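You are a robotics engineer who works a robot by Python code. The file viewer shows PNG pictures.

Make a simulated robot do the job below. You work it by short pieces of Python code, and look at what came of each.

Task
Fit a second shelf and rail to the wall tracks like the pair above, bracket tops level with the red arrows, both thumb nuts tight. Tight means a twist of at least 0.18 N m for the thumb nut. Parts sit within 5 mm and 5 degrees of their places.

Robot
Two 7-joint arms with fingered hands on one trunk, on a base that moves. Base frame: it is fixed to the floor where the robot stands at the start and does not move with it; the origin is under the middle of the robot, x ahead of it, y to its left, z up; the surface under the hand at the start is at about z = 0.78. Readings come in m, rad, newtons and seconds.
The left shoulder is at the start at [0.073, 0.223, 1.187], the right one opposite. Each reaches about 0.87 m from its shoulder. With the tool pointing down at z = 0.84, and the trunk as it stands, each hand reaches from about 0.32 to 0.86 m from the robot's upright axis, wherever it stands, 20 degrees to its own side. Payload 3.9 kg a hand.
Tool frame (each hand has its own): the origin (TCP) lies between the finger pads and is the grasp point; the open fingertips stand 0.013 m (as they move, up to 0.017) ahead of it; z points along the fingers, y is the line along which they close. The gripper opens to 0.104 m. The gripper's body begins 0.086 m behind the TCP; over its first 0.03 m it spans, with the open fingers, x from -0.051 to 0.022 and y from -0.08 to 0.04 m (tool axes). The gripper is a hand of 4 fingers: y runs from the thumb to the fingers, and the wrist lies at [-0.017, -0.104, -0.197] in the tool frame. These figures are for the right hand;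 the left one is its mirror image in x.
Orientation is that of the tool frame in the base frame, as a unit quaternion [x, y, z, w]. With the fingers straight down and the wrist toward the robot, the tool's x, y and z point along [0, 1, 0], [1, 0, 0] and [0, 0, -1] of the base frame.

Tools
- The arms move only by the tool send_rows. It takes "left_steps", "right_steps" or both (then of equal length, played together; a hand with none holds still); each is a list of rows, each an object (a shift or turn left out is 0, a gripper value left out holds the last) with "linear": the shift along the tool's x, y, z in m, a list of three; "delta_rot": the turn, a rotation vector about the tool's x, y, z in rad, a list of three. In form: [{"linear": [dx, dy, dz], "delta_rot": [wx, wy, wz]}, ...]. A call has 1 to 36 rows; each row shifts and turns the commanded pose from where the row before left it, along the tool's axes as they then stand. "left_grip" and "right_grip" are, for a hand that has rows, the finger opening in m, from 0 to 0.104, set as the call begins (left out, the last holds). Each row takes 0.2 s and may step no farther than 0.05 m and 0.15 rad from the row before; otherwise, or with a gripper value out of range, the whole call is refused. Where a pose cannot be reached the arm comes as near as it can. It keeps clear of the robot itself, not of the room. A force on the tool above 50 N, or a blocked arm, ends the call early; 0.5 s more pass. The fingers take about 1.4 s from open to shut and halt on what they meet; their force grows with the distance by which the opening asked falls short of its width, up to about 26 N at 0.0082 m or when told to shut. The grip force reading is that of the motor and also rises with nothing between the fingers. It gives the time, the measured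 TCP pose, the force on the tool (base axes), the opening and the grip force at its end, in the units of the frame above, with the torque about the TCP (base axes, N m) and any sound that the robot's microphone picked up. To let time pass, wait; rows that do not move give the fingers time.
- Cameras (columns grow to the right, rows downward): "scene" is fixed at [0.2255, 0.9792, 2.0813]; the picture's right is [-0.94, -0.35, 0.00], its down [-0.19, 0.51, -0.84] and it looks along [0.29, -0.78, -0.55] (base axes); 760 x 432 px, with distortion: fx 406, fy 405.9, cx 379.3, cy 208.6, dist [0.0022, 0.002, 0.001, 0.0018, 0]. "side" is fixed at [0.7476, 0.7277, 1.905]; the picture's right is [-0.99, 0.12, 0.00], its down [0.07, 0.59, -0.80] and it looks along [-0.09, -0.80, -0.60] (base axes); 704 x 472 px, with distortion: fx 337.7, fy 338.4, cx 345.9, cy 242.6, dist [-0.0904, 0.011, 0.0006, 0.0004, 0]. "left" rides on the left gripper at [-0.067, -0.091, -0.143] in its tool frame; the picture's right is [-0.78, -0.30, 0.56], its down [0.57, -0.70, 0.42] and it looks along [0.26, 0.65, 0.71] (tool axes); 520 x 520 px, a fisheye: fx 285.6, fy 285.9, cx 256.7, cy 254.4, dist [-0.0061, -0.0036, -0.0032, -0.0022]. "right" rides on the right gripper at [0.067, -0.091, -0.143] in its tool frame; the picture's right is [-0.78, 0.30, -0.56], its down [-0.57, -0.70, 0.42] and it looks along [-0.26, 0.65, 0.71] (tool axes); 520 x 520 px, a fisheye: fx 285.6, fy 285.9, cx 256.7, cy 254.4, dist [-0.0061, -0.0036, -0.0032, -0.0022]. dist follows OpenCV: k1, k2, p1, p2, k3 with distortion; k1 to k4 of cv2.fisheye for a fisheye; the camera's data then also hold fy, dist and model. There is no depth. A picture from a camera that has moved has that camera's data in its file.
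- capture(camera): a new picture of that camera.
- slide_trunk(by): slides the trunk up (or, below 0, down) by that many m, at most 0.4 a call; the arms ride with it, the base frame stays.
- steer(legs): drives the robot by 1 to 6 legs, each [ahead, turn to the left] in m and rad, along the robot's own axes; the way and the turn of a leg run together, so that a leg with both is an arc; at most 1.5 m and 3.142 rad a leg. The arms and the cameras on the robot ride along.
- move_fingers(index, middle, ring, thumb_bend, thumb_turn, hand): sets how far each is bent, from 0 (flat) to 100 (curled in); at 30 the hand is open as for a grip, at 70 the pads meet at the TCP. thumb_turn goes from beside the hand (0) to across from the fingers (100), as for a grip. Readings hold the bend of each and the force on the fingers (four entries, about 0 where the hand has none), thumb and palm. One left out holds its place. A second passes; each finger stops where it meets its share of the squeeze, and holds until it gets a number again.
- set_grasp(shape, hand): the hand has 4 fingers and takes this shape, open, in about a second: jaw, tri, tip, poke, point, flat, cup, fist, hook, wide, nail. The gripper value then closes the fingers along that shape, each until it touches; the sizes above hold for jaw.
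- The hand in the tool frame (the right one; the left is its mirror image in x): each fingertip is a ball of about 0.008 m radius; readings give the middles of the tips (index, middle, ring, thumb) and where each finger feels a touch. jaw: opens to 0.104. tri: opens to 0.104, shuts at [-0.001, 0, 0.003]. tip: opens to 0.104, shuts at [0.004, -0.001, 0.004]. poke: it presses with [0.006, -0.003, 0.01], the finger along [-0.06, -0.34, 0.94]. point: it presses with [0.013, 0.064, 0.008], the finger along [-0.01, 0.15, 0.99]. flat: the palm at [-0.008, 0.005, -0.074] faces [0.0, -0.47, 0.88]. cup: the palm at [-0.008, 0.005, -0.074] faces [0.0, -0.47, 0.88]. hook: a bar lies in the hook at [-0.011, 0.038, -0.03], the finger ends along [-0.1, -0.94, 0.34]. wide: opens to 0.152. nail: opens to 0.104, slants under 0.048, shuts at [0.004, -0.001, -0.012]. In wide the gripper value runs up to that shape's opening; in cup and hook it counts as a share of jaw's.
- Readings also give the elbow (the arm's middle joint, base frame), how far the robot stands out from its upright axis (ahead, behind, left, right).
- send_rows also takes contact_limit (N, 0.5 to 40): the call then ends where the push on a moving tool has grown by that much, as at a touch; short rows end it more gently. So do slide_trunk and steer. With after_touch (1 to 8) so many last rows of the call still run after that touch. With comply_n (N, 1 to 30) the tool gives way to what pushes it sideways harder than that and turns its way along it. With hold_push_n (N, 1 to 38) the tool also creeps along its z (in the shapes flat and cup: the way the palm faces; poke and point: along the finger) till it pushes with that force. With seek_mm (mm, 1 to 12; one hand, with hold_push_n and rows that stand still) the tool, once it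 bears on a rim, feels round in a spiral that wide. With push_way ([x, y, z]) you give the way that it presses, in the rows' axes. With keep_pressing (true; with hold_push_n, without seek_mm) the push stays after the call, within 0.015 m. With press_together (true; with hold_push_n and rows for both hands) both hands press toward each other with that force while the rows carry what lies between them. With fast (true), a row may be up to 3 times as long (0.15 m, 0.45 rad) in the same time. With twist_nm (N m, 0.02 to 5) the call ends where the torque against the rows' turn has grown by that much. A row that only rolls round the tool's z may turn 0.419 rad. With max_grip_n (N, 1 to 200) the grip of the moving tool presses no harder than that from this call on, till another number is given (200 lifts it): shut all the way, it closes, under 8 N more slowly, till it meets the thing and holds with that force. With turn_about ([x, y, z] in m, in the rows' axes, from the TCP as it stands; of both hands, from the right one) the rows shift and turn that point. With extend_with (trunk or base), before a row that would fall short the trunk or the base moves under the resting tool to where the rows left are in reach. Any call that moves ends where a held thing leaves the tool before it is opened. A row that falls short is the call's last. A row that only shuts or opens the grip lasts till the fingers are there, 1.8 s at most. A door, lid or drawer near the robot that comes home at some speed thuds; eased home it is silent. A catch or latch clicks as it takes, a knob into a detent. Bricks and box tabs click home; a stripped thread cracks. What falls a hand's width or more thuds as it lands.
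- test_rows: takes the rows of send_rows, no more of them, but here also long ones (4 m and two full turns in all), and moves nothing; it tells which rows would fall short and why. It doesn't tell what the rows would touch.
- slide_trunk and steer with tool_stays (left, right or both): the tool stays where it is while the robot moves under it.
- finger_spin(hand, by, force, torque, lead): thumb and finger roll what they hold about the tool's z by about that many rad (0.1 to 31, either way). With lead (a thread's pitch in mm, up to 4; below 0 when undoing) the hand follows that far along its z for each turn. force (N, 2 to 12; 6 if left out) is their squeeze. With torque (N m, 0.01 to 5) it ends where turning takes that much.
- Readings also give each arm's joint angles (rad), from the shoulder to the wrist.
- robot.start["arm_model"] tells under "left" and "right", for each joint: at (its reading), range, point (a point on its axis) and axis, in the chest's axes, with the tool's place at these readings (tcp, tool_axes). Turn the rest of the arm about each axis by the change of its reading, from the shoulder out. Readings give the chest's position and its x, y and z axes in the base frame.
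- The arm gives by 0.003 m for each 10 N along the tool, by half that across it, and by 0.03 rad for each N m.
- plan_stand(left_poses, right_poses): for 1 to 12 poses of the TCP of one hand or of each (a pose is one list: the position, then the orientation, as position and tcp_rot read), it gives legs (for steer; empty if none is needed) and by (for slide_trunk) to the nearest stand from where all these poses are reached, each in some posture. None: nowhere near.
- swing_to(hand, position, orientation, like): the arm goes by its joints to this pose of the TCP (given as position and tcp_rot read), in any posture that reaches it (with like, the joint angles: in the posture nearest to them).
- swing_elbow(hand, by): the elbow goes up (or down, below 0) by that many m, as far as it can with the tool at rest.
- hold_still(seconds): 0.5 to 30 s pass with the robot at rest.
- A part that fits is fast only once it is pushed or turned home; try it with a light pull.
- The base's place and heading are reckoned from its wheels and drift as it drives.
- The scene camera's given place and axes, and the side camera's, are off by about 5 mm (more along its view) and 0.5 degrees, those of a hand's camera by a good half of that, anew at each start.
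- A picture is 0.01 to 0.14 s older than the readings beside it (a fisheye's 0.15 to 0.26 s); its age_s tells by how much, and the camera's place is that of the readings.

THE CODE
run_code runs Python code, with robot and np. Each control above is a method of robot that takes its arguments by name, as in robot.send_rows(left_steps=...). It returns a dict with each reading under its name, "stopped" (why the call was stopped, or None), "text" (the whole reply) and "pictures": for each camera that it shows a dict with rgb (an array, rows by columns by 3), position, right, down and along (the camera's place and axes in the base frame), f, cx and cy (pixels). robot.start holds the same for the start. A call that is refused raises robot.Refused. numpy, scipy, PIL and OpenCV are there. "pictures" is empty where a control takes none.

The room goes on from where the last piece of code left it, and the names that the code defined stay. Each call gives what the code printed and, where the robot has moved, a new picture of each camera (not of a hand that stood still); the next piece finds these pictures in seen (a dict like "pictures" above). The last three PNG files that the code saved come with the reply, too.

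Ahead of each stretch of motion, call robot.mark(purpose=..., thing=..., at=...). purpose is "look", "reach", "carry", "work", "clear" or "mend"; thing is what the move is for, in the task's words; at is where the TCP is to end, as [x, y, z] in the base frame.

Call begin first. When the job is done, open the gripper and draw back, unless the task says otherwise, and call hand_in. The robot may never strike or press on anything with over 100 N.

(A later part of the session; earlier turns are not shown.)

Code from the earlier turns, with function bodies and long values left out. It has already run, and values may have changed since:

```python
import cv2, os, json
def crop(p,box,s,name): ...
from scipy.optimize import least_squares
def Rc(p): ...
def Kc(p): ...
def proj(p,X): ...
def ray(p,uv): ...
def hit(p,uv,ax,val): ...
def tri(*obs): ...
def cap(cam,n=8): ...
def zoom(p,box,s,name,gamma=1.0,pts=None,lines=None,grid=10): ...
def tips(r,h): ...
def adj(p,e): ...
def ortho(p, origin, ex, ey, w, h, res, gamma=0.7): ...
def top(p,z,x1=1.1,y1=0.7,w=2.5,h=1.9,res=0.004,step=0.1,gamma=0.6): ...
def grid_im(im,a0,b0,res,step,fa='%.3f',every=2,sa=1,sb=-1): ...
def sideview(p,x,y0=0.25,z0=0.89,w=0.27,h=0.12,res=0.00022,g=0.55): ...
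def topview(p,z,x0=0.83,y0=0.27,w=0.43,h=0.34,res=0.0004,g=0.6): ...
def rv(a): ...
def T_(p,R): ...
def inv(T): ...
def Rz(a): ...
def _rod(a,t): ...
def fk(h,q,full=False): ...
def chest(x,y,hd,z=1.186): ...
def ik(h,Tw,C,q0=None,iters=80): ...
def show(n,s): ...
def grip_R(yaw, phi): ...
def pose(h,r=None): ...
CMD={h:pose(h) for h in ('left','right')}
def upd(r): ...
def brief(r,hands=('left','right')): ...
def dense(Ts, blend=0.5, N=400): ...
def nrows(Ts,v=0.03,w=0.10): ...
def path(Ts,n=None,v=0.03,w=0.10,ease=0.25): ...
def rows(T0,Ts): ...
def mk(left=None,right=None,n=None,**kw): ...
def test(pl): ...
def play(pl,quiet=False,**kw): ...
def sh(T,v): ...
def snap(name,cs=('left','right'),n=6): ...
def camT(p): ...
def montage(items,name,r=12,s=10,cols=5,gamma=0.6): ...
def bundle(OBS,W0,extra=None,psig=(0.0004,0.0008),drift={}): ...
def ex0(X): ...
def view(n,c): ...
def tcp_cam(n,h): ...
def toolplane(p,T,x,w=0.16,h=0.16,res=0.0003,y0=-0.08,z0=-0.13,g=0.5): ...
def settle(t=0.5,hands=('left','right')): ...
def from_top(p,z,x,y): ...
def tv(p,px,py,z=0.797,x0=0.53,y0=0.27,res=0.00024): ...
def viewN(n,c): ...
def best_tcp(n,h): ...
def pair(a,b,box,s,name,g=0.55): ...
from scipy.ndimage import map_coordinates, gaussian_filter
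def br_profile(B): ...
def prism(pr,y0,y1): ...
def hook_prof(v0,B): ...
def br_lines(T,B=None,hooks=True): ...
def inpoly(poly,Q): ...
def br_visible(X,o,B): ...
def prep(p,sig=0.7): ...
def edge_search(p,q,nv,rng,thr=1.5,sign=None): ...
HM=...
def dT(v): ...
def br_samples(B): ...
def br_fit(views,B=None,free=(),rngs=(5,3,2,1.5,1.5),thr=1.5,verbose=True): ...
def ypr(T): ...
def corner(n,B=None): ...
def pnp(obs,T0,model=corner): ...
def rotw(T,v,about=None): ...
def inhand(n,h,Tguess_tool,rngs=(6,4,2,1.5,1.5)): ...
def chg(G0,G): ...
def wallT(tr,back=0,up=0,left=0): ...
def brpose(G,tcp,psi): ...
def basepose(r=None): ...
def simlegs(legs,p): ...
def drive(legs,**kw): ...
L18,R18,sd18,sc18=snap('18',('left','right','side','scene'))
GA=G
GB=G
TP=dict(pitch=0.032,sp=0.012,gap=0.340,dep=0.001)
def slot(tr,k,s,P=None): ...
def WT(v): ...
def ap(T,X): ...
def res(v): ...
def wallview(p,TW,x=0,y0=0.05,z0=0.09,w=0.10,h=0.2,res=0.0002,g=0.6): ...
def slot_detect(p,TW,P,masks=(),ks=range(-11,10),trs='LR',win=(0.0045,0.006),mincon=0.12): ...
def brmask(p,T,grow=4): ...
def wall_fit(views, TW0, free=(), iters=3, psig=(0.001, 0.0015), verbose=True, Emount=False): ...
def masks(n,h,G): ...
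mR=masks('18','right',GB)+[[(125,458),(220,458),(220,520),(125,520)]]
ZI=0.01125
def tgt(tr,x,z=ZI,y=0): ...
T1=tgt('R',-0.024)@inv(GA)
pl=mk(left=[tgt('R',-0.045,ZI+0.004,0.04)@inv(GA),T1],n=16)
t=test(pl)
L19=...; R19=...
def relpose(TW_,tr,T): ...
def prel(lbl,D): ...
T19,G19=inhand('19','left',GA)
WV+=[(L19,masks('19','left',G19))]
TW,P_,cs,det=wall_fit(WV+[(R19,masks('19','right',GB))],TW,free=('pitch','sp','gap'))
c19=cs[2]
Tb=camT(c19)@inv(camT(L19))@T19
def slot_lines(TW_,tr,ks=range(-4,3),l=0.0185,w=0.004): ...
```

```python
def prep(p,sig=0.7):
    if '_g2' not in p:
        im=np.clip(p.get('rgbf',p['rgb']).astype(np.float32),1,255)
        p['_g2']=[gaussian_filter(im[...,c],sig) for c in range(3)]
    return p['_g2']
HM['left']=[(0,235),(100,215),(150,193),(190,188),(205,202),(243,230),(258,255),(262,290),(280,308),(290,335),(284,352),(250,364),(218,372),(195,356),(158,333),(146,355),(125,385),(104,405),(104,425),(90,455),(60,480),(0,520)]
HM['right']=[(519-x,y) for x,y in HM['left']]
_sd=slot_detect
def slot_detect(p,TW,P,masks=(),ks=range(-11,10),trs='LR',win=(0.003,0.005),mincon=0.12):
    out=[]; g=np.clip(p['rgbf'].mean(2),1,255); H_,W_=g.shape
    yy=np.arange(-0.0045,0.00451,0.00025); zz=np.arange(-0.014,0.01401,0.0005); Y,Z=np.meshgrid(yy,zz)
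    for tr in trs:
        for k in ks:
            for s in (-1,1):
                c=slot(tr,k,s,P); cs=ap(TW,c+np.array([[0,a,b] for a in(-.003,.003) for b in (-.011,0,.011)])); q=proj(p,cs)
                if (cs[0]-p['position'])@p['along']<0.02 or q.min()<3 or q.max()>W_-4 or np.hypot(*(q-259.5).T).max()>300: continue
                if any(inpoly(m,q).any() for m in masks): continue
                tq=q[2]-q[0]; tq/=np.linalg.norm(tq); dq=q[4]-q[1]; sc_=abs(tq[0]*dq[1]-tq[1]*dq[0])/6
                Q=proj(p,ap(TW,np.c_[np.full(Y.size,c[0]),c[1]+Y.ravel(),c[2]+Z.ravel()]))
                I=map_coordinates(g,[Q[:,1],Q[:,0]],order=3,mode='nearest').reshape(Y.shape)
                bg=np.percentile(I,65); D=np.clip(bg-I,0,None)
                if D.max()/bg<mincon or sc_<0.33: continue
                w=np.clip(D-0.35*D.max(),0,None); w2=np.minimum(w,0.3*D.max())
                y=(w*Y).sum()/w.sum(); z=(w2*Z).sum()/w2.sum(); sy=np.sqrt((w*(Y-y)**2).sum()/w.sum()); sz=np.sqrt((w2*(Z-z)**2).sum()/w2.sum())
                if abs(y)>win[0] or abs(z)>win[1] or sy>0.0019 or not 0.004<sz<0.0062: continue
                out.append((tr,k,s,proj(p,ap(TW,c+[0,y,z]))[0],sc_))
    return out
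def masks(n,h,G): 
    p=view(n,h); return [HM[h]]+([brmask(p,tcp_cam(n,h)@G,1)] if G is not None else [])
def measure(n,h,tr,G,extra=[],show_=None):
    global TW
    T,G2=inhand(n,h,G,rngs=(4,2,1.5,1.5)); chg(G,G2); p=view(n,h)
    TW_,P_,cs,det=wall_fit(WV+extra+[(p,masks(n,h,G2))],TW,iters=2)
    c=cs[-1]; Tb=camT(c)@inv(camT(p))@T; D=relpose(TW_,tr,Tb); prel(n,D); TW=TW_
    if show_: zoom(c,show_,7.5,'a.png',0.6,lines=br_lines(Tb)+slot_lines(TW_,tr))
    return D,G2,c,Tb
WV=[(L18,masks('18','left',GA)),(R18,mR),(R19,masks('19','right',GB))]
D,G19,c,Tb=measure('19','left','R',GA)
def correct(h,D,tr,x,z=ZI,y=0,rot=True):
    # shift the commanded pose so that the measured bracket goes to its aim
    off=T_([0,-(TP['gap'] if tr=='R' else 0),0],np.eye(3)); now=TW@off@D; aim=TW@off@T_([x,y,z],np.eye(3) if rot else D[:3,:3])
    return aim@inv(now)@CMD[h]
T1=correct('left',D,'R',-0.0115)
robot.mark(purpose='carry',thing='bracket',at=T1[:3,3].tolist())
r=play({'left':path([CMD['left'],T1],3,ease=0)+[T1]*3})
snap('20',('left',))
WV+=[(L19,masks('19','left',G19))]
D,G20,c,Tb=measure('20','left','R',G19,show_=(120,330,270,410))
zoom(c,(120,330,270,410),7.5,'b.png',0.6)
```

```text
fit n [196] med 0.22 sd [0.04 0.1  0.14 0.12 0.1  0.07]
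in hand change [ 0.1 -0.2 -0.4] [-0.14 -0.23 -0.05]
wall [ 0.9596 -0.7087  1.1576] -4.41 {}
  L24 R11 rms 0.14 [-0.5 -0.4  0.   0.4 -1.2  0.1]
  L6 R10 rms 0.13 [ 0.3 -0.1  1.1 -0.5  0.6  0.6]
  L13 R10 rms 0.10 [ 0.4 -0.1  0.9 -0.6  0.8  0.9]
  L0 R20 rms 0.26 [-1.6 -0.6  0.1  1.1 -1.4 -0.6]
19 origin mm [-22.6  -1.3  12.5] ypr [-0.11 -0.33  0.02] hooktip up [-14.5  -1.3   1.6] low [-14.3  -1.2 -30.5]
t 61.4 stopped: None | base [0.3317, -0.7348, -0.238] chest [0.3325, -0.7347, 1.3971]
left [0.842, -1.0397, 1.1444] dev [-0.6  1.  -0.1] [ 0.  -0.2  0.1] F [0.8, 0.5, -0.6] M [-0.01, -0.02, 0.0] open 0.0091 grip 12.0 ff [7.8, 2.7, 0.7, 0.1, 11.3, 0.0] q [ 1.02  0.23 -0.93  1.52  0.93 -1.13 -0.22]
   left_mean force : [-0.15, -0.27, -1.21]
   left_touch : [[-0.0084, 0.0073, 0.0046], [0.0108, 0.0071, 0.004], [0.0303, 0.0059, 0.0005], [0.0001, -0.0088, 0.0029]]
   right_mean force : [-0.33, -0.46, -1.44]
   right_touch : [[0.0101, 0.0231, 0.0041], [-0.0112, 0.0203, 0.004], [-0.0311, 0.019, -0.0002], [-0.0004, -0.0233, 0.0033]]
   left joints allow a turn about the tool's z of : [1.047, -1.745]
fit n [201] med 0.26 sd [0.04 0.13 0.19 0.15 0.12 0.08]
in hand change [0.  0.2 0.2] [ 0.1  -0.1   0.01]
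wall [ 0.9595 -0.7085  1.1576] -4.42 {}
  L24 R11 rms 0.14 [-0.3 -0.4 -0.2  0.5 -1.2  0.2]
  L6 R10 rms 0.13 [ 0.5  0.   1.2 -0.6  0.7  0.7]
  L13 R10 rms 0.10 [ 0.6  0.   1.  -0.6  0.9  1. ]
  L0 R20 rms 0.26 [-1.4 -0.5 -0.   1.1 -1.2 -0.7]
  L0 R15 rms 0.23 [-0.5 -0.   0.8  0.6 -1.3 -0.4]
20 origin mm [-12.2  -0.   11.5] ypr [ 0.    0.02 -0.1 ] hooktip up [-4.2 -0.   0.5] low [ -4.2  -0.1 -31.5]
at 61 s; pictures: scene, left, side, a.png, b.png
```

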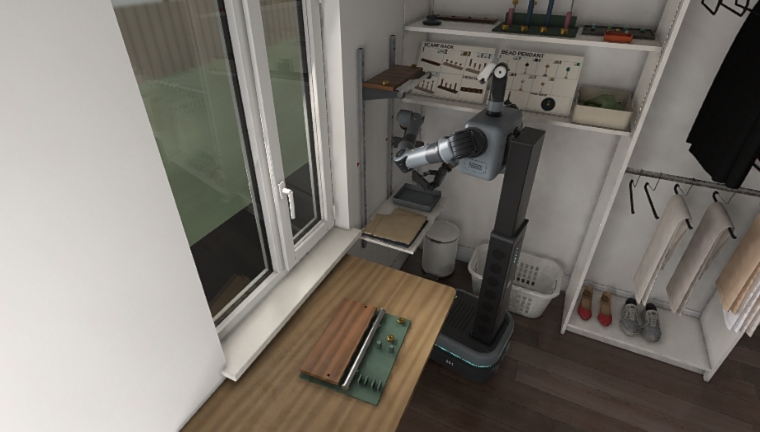

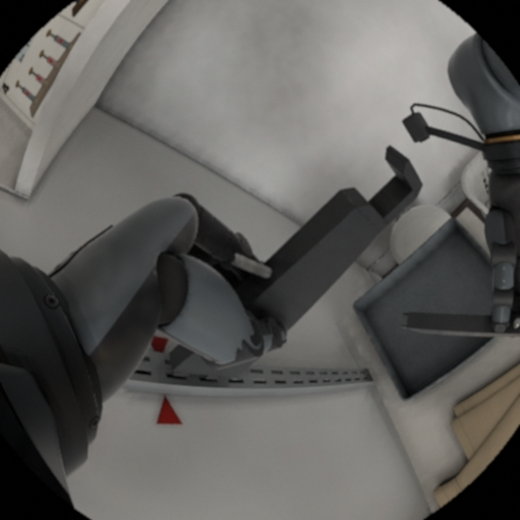

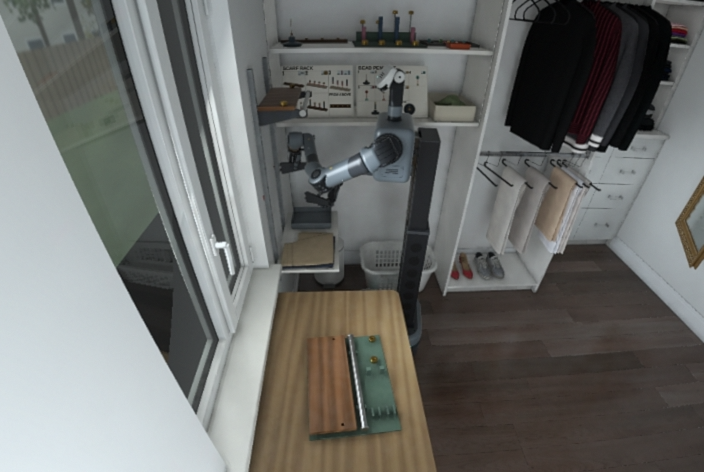

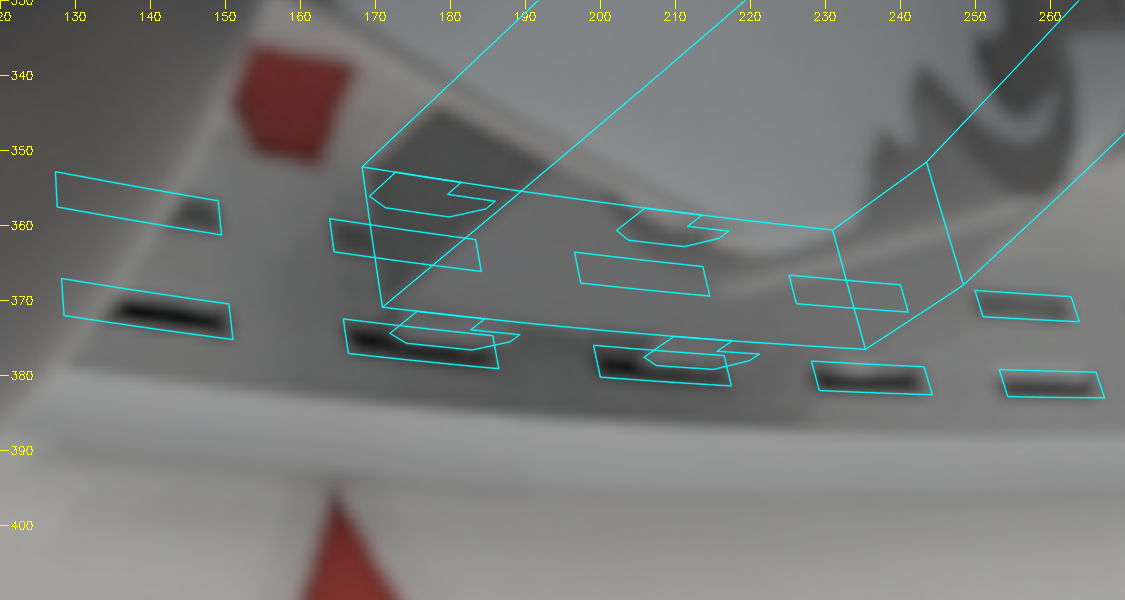

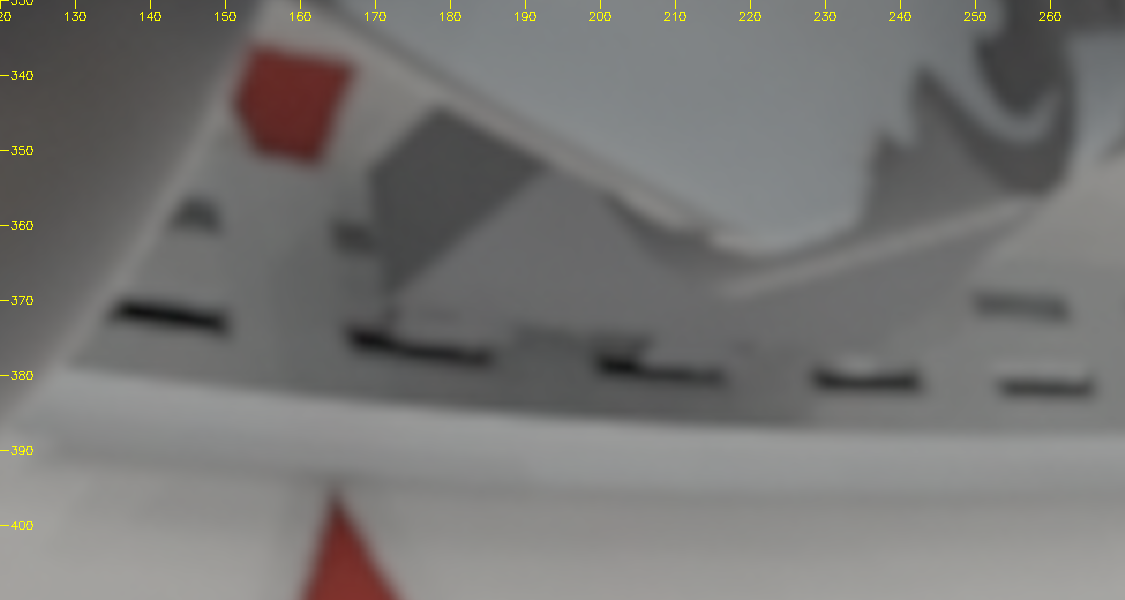

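```python
GA=G20
Tpre=CMD['left'].copy()
T1=sh(Tpre,TW[:3,0]*0.0145)
robot.mark(purpose='work',thing='bracket',at=T1[:3,3].tolist())
r=play({'left':path([Tpre,T1],7,ease=0)},contact_limit=4)
print('moved',TW[:3,:3].T@(pose('left')[:3,3]-Tpre[:3,3])*1e3)
r=settle(0.5,('left',))
snap('21',('left',))
D,G21,c,Tb=measure('21','left','R',GA,show_=(120,330,270,410))
zoom(c,(120,330,270,410),7.5,'b.png',0.6)
```

```text
t 63.1 stopped: stopped in row 6 (left hand): the force on the tool changed by as much as was asked; the commanded pose now lies on the row's line, as far along as the tool got | base [0.3317, -0.7348, -0.238] chest [0.3293, -0.7349, 1.3972]
left [0.8484, -1.0411, 1.1444] dev [-8.7  0.7 -0.1] [-0.1 -0.2  0.1] F [-2.3, 0.3, 0.1] M [-0.04, -0.02, 0.01] open 0.0094 grip 12.3 ff [7.9, 3.0, 0.7, 0.1, 11.5, 0.0] q [ 1.03  0.22 -0.92  1.49  0.94 -1.13 -0.24]
   left_touch : [[-0.0074, 0.0073, 0.0053], [0.0115, 0.0068, 0.0038], [0.031, 0.0069, -0.0002], [-0.0012, -0.0095, 0.0039]]
   right_touch : [[0.01, 0.0236, 0.0045], [-0.0107, 0.021, 0.0044], [-0.0303, 0.0187, 0.0009], [0.0008, -0.0225, 0.0032]]
   left joints allow a turn about the tool's z of : [1.047, -1.745]
   stopped in row 6 (left hand) : the force on the tool changed by as much as was asked; the commanded pose now lies on the row's line, as far along as the tool got
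moved [ 5.8137  0.0348 -0.1192]
settled t 63.6 {'left': ([-2.92, -0.14, -0.92], [-0.04, 0.02, 0.03], 0.0094, [7.7, 3.0, 0.8, 0.0, 11.7, 0.0])}
fit n [199] med 0.23 sd [0.04 0.1  0.14 0.13 0.09 0.07]
in hand change [-0.8 -0.   0.1] [ 0.59 -0.06  0.31]
wall [ 0.9593 -0.7085  1.1576] -4.42 {}
  L24 R11 rms 0.14 [-0.2 -0.5 -0.2  0.5 -1.1  0.2]
  L6 R10 rms 0.13 [ 0.7 -0.   1.2 -0.6  0.7  0.7]
  L13 R10 rms 0.10 [ 0.7 -0.   1.  -0.6  0.9  1. ]
  L0 R20 rms 0.26 [-1.3 -0.6  0.   1.1 -1.2 -0.7]
  L0 R15 rms 0.19 [-1.   0.2  0.7  0.1 -1.3  0.2]
21 origin mm [-5.9 -0.4 11.8] ypr [0.58 0.09 0.19] hooktip up [ 2.  -0.2  0.8] low [  2.   -0.1 -31.2]
at 64 s; pictures: scene, left, side, a.png, b.png
```

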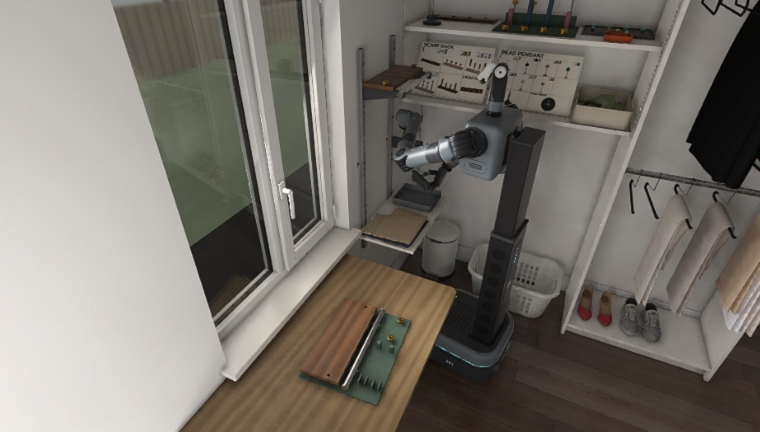

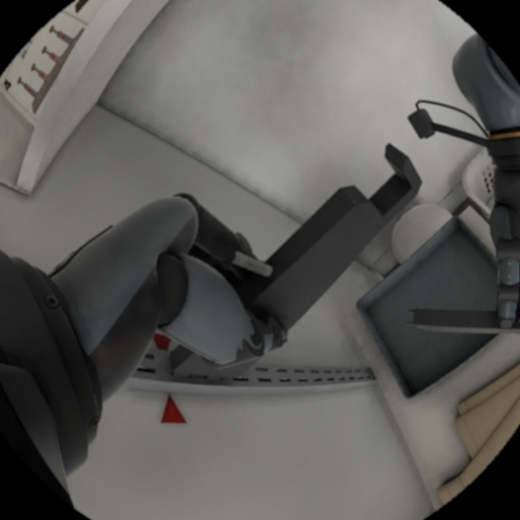

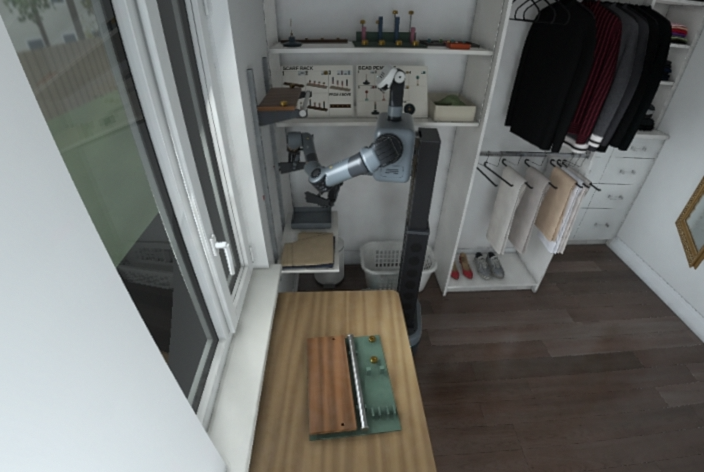

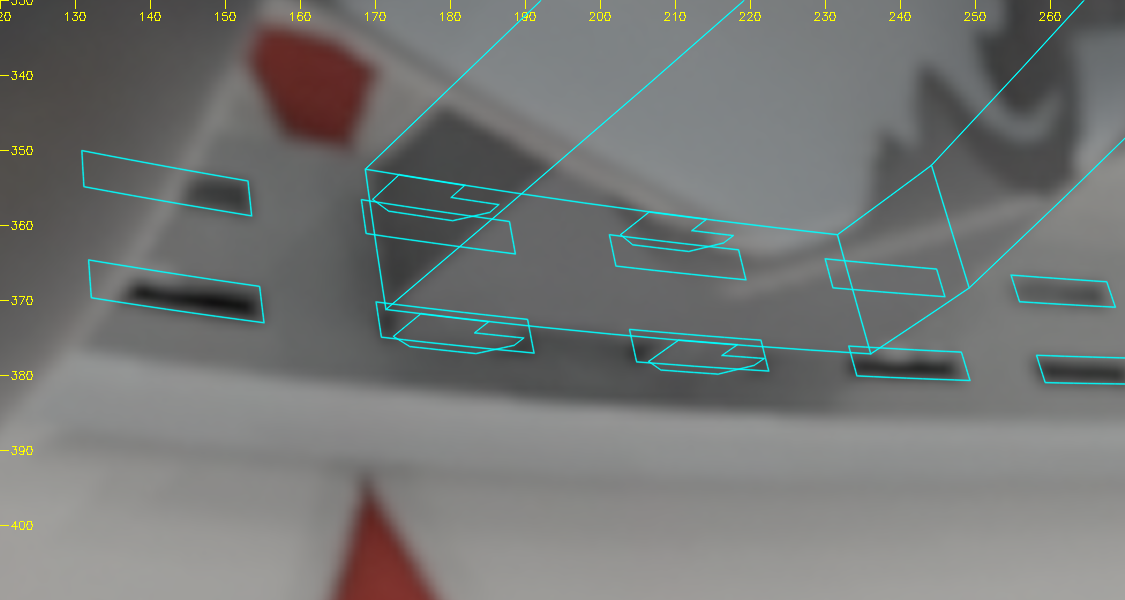

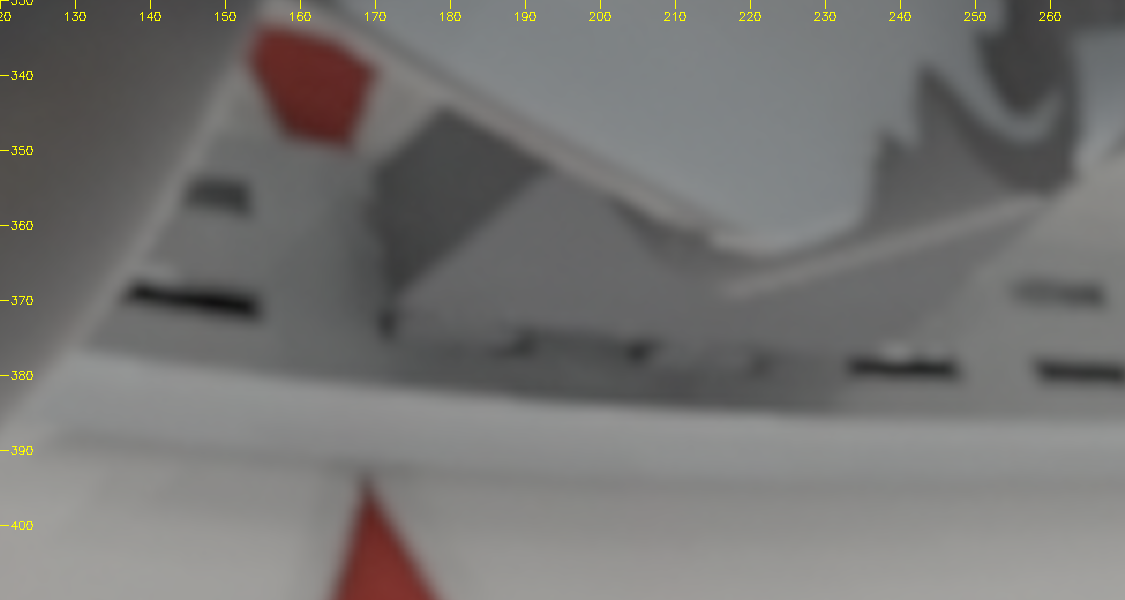

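```python
def wv(x=0,y=0,z=0): return TW[:3,:3]@np.array([x,y,z])*1e-3
CMD['left']=sh(Tpre,wv(7))
Ta=sh(Tpre,wv(3,-0.3,0)); Tb_=sh(Tpre,wv(3,-1.0,-0.6))
robot.mark(purpose='work',thing='bracket',at=sh(Tb_,wv(10))[:3,3].tolist())
r=play({'left':[Ta,Tb_,Tb_]})
r=play({'left':path([Tb_,sh(Tb_,wv(14))],7,ease=0)},contact_limit=4)
print('moved',TW[:3,:3].T@(pose('left')[:3,3]-Tpre[:3,3])*1e3)
r=settle(0.5,('left',))
snap('22',('left',))
D,G22,c,Tb=measure('22','left','R',GA,show_=(120,330,270,410))
zoom(c,(120,330,270,410),7.5,'b.png',0.6)
```

```text
t 64.9 stopped: None | base [0.3318, -0.7348, -0.238] chest [0.3307, -0.7364, 1.3966]
left [0.8473, -1.0408, 1.1431] dev [ 1.8  1.1 -0.8] [ 0.  -0.2  0.1] F [-0.3, -0.1, -1.5] M [0.03, -0.04, 0.02] open 0.0095 grip 12.3 ff [7.2, 2.9, 1.5, 0.1, 11.6, 0.0] q [ 1.03  0.22 -0.93  1.49  0.94 -1.13 -0.24]
   left_touch : [[-0.0078, 0.0077, 0.0034], [0.0109, 0.0065, 0.0039], [0.0314, 0.0072, -0.0002], [-0.0003, -0.0094, 0.003]]
   right_touch : [[0.0099, 0.0229, 0.0042], [-0.0112, 0.0208, 0.0039], [-0.0308, 0.0188, -0.0003], [0.0009, -0.0234, 0.0027]]
   left joints allow a turn about the tool's z of : [1.047, -1.745]
t 66.8 stopped: None | base [0.3317, -0.7348, -0.238] chest [0.3309, -0.7352, 1.3961]
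left [0.8569, -1.0425, 1.1437] dev [-2.6  0.5 -0.2] [-0.1 -0.2  0.2] F [-3.0, 0.1, -0.2] M [0.01, 0.01, -0.03] open 0.0095 grip 12.2 ff [7.7, 3.0, 1.3, 0.0, 11.7, 0.1] q [ 1.05  0.21 -0.92  1.44  0.96 -1.12 -0.27]
   left_touch : [[-0.0083, 0.0069, 0.0043], [0.0117, 0.007, 0.0043], [0.0308, 0.0076, 0.0004], [0.0003, -0.0085, 0.0037]]
   right_touch : [[0.011, 0.0221, 0.004], [-0.0112, 0.021, 0.0042], [-0.0306, 0.0189, 0.0003], [0.0018, -0.023, 0.0034]]
   left joints allow a turn about the tool's z of : [0.873, -1.745]
moved [14.3964 -0.7053 -0.8192]
settled t 67.3 {'left': ([-3.29, 0.23, -1.19], [0.01, 0.02, 0.0], 0.0095, [7.6, 2.9, 1.3, 0.0, 11.8, 0.1])}
fit n [212] med 0.21 sd [0.04 0.1  0.13 0.11 0.1  0.07]
in hand change [-0.6 -0.3 -0.2] [-0.2   0.1   0.04]
wall [ 0.9595 -0.7082  1.1574] -4.42 {}
  L24 R11 rms 0.14 [-0.1 -0.2 -0.2  0.4 -1.2  0.2]
  L6 R10 rms 0.13 [ 0.6  0.   1.5 -0.6  0.7  0.6]
  L13 R10 rms 0.10 [ 0.6  0.   1.3 -0.6  0.9  0.9]
  L0 R20 rms 0.26 [-1.2 -0.3 -0.   0.9 -1.3 -0.8]
  L0 R14 rms 0.19 [-1.  -0.6  0.9  1.  -1.  -0.4]
22 origin mm [ 2.3 -2.6 10.8] ypr [-0.31  0.27 -0.19] hooktip up [10.2 -2.7 -0.3] low [ 10.1  -2.8 -32.3]
at 67 s; pictures: scene, left, side, a.png, b.png
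```

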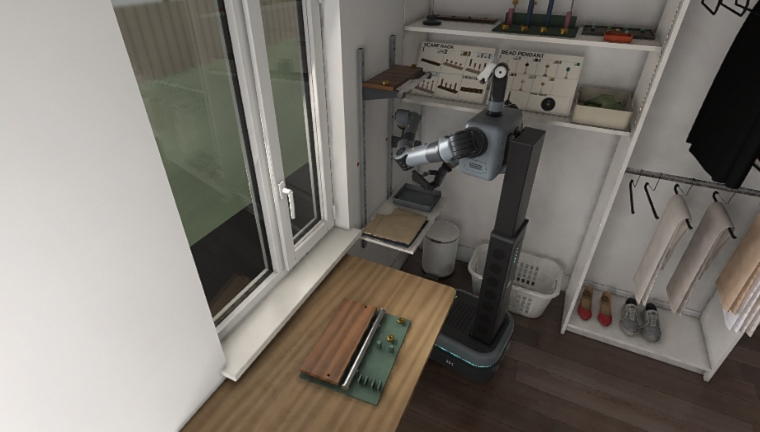

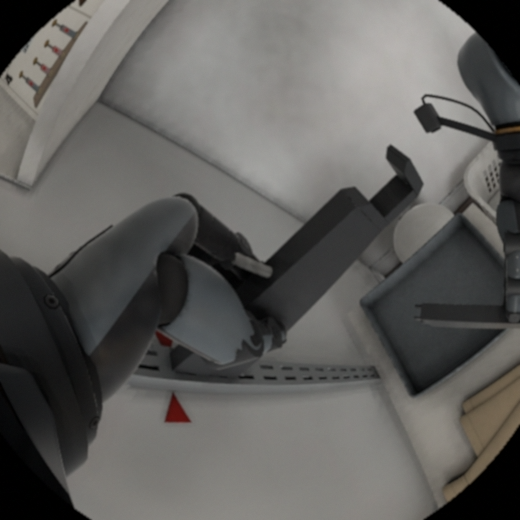

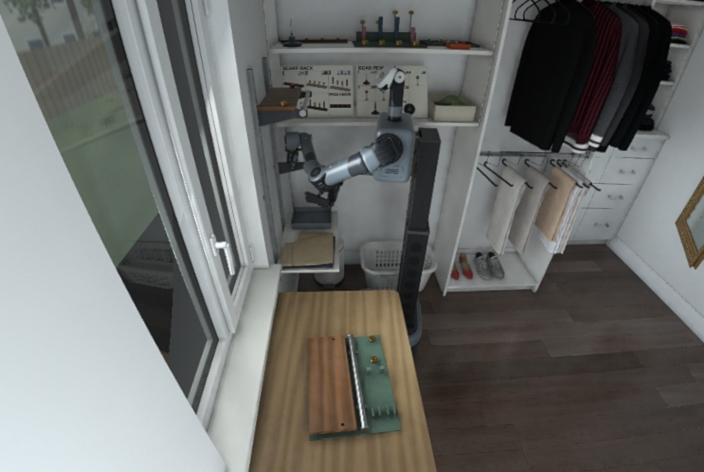

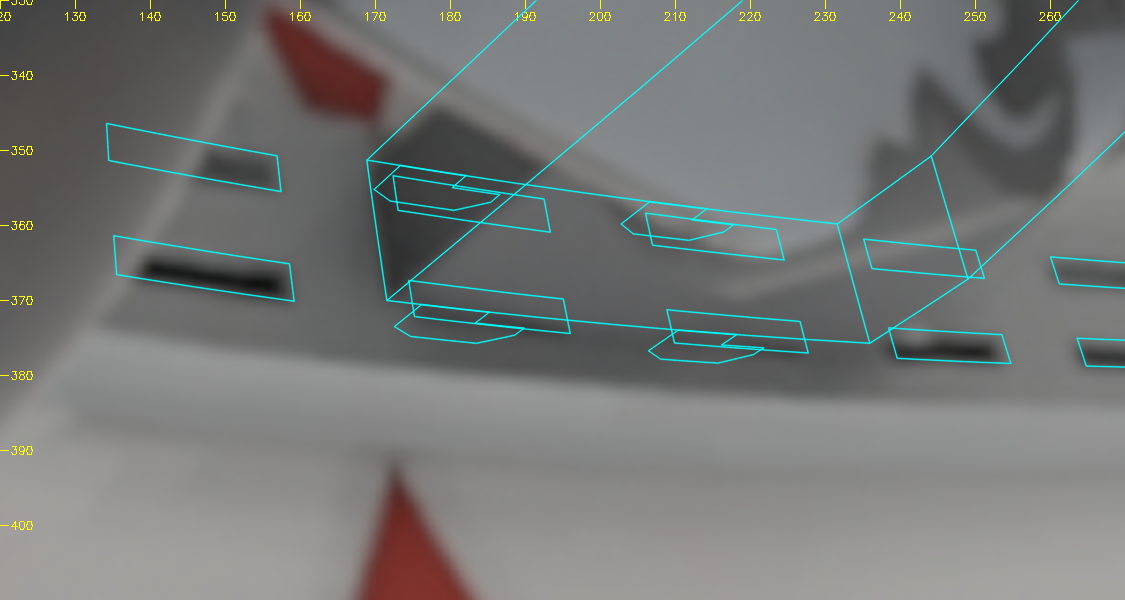

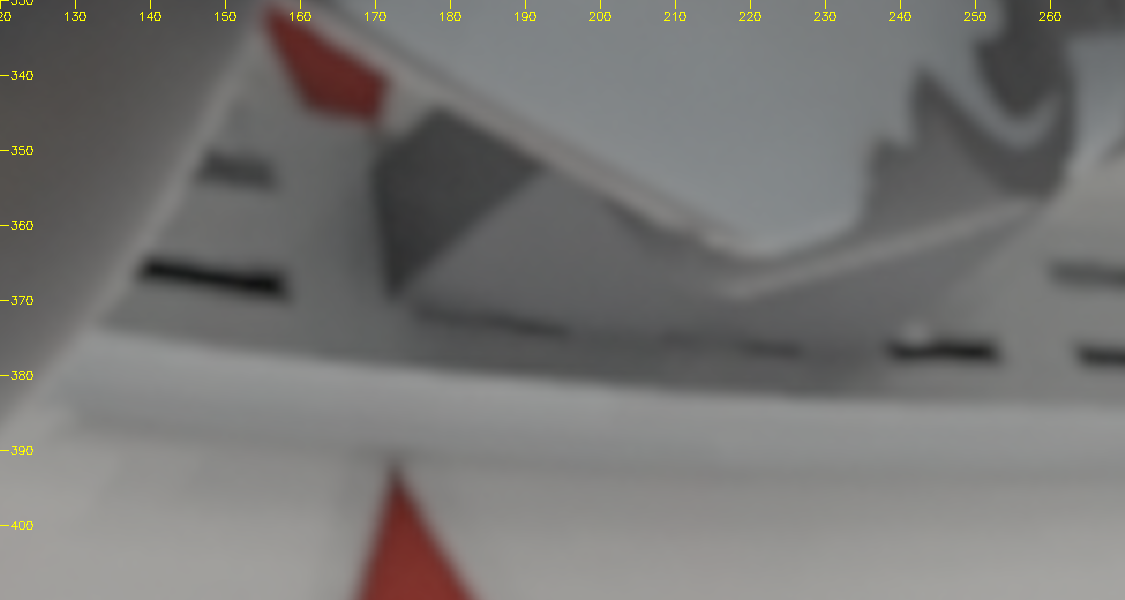

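```python
Tin=CMD['left'].copy(); z_in=pose('left')[2,3]
T1=sh(Tin,wv(0,0,-13))
robot.mark(purpose='work',thing='bracket',at=T1[:3,3].tolist())
r=play({'left':path([Tin,T1],7,ease=0)},contact_limit=8)
print('dz',(pose('left')[2,3]-z_in)*1e3)
r=settle(0.5,('left',))
snap('23',('left',))
D,G23,c,Tb=measure('23','left','R',G22,show_=(120,330,270,410))
zoom(c,(120,330,270,410),7.5,'b.png',0.6)
```

```text
t 69.2 stopped: None | base [0.3317, -0.7348, -0.238] chest [0.3291, -0.7341, 1.398]
left [0.8561, -1.0451, 1.1336] dev [-3.4 -2.1  2.7] [-0.3 -0.1  0.2] F [-4.2, 1.8, 2.8] M [0.02, -0.02, 0.04] open 0.0093 grip 12.5 ff [7.3, 2.6, 0.7, 0.0, 12.0, 0.0] q [ 1.04  0.2  -0.93  1.43  0.95 -1.1  -0.28]
   left_touch : [[-0.0084, 0.0068, 0.0046], [0.0108, 0.0065, 0.004], [0.0311, 0.007, -0.0006], [0.0004, -0.0091, 0.0035]]
   right_touch : [[0.0099, 0.0228, 0.0041], [-0.0115, 0.0204, 0.0038], [-0.0312, 0.019, -0.0001], [0.0002, -0.0234, 0.0025]]
   left joints allow a turn about the tool's z of : [0.873, -1.571]
dz -10.099999999999998
settled t 69.7 {'left': ([-3.91, 1.63, 2.63], [-0.03, 0.02, 0.06], 0.0093, [7.3, 2.7, 0.7, 0.1, 12.0, 0.1])}
fit n [194] med 0.18 sd [0.05 0.11 0.15 0.11 0.12 0.08]
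in hand change [-0.3 -0.1  0.2] [ 0.49 -0.01 -0.11]
wall [ 0.9595 -0.7087  1.158 ] -4.42 {}
  L24 R11 rms 0.14 [-0.6 -0.6 -0.3  0.5 -1.2  0.3]
  L6 R10 rms 0.13 [ 0.4  0.1  0.8 -0.6  0.6  0.6]
  L13 R10 rms 0.10 [ 0.5  0.1  0.6 -0.7  0.8  0.9]
  L0 R20 rms 0.26 [-1.8 -0.8 -0.   1.1 -1.2 -0.7]
  L0 R17 rms 0.26 [ 0.3  0.5  1.2 -0.2 -1.8  0.5]
23 origin mm [ 2.5 -3.  -0. ] ypr [ 0.27  0.01 -0.37] hooktip up [ 10.5  -3.1 -11. ] low [ 10.5  -3.3 -43. ]
at 70 s; pictures: scene, left, side, a.png, b.png
```

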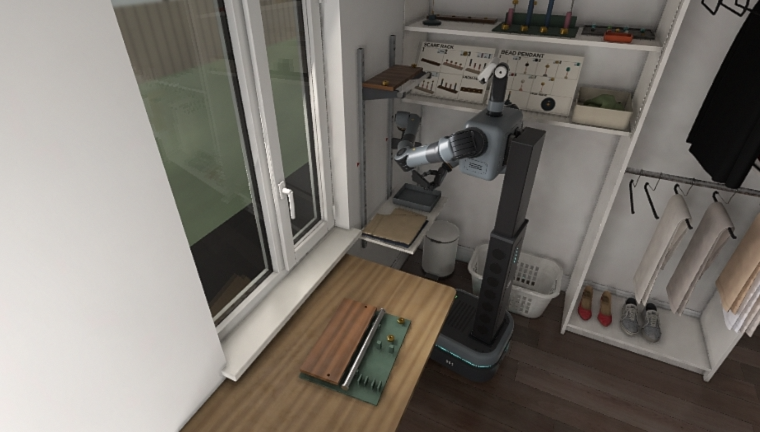

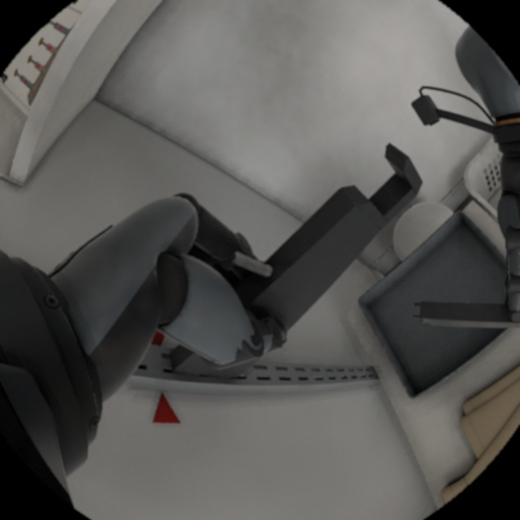

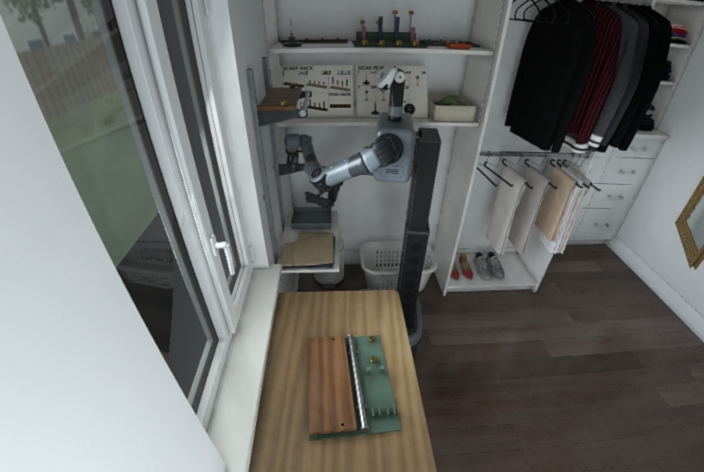

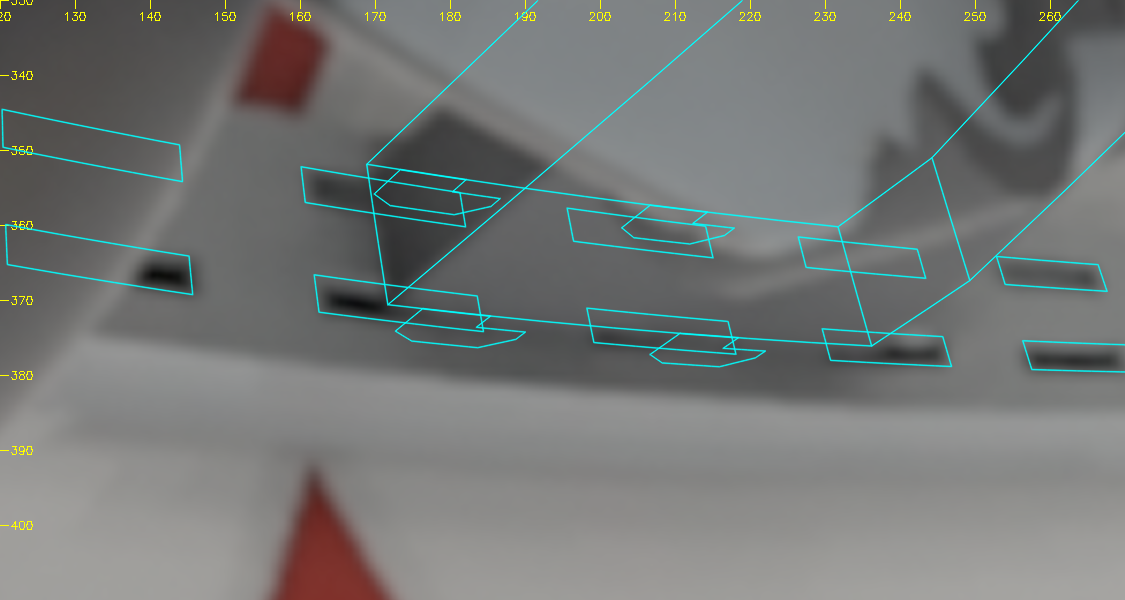

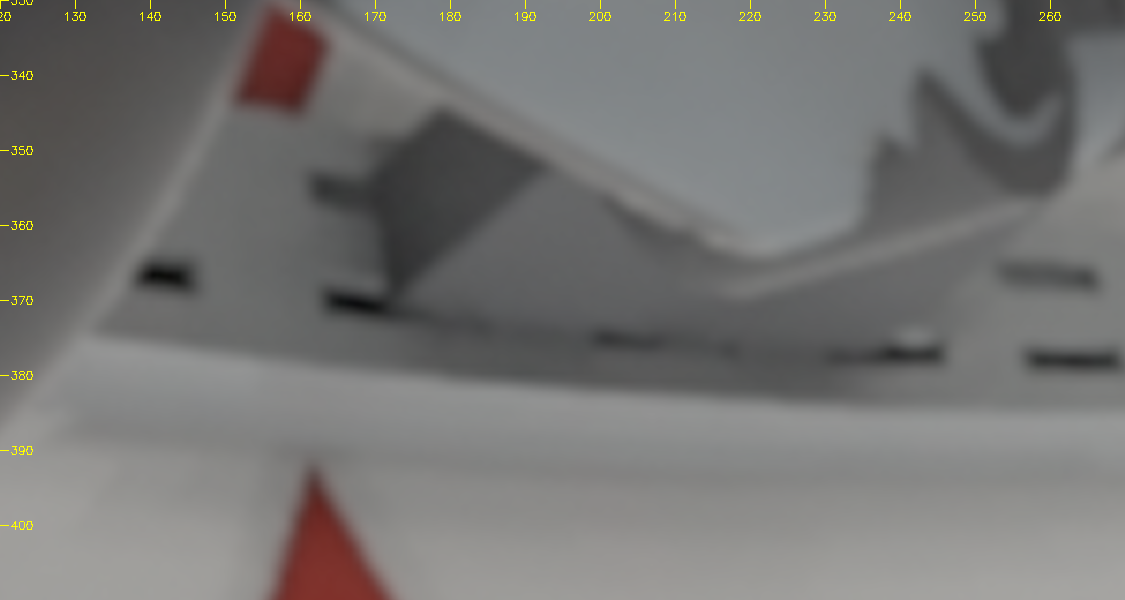

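```python
robot.mark(purpose='work',thing='bracket',at=sh(CMD['left'],wv(0,0,-3))[:3,3].tolist())
p0=pose('left')[:3,3]; Tc=CMD['left'].copy()
Tp=sh(Tc,wv(1,1.5,-4))
r=play({'left':path([Tc,Tp],2,ease=0)+[Tp]*2}); print('press',TW[:3,:3].T@(pose('left')[:3,3]-p0)*1e3)
snap('24',('left',),3); D,G24,c,Tb=measure('24','left','R',G23)
Tq=sh(Tc,wv(-9,1.5,0))
r=play({'left':path([Tp,Tq],4,ease=0)+[Tq]*2}); print('pull',TW[:3,:3].T@(pose('left')[:3,3]-p0)*1e3)
snap('25',('left',),3); D,G25,c,Tb=measure('25','left','R',G24)
zoom(c,(120,330,270,410),7.5,'b.png',0.6)
```

```text
t 71.0 stopped: None | base [0.3317, -0.7348, -0.238] chest [0.3302, -0.7337, 1.3962]
left [0.8573, -1.0428, 1.1308] dev [-3.3 -1.2  3.9] [-0.3  0.1  0.1] F [-3.6, 2.1, 7.0] M [0.0, 0.0, 0.01] open 0.0097 grip 12.4 ff [7.8, 2.8, 1.0, 0.1, 12.9, 0.0] q [ 1.03  0.2  -0.93  1.42  0.95 -1.09 -0.29]
   left_mean force : [-4.79, 1.61, 7.14]
   left_touch : [[-0.0082, 0.0072, 0.005], [0.0113, 0.0073, 0.0037], [0.0303, 0.0065, 0.0003], [0.0006, -0.0089, 0.0031]]
   right_mean force : [-0.48, -0.03, -1.47]
   right_touch : [[0.0103, 0.0226, 0.0037], [-0.0104, 0.0208, 0.004], [-0.0303, 0.0194, 0.0004], [0.0008, -0.022, 0.003]]
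   left joints allow a turn about the tool's z of : [0.873, -1.571]
press [ 1.019   2.3857 -2.8   ]
fit n [195] med 0.2 sd [0.05 0.11 0.15 0.11 0.12 0.08]
in hand change [-0.6 -0.1  1.2] [-0.05 -0.15  0.11]
wall [ 0.9594 -0.7084  1.1575] -4.42 {}
  L24 R11 rms 0.14 [-0.1 -0.3 -0.2  0.4 -1.2  0.2]
  L6 R10 rms 0.13 [ 0.6 -0.   1.3 -0.5  0.7  0.6]
  L13 R10 rms 0.10 [ 0.7 -0.   1.2 -0.6  1.   0.9]
  L0 R20 rms 0.26 [-1.2 -0.5  0.   1.  -1.3 -0.7]
  L0 R16 rms 0.24 [-1.1 -0.2  0.6  0.4 -1.4  0.2]
24 origin mm [ 1.8 -2.7  1.2] ypr [ 0.01 -0.2  -0.36] hooktip up [ 9.9 -2.8 -9.8] low [ 10.   -3.  -41.8]
t 72.7 stopped: None | base [0.3318, -0.7348, -0.238] chest [0.3323, -0.7355, 1.398]
left [0.8554, -1.041, 1.1326] dev [ 4.8 -0.2  1.7] [-0.1  0.   0.1] F [6.0, -3.4, 0.6] M [0.0, 0.05, -0.03] open 0.0096 grip 11.3 ff [7.8, 3.1, 2.0, 0.0, 9.9, 0.0] q [ 1.02  0.22 -0.93  1.46  0.93 -1.1  -0.26]
   left_mean force : [6.2, -3.04, 0.66]
   left_touch : [[-0.0083, 0.0073, 0.0046], [0.0109, 0.0084, 0.0048], [0.0312, 0.0087, 0.0005], [0.0022, -0.0083, 0.0024]]
   right_mean force : [0.23, 0.14, -0.75]
   right_touch : [[0.0095, 0.0239, 0.0034], [-0.0107, 0.0209, 0.0043], [-0.0311, 0.0184, -0.0002], [0.0014, -0.0234, 0.0026]]
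   left joints allow a turn about the tool's z of : [1.047, -1.571]
pull [-1.0137  4.0339 -1.    ]
fit n [172] med 0.24 sd [0.09 0.15 0.18 0.18 0.18 0.12]
in hand change [ 2.1 -1.4 -1.1] [-0.34 -1.08  0.2 ]
wall [ 0.9596 -0.7086  1.1577] -4.42 {}
  L24 R11 rms 0.14 [-0.4 -0.5 -0.1  0.5 -1.2  0.2]
  L6 R10 rms 0.13 [ 0.4  0.   1.1 -0.5  0.6  0.7]
  L13 R10 rms 0.10 [ 0.5 -0.   0.9 -0.6  0.8  1. ]
  L0 R20 rms 0.26 [-1.5 -0.6  0.1  1.1 -1.3 -0.7]
  L0 R16 rms 0.27 [-0.1  0.1  0.4  0.6 -1.3 -0.3]
25 origin mm [ 1.3 -2.9  1.2] ypr [-0.03 -1.24  0.08] hooktip up [ 9.6 -2.9 -9.6] low [ 10.2  -2.8 -41.6]
at 73 s; pictures: scene, side, b.png
```

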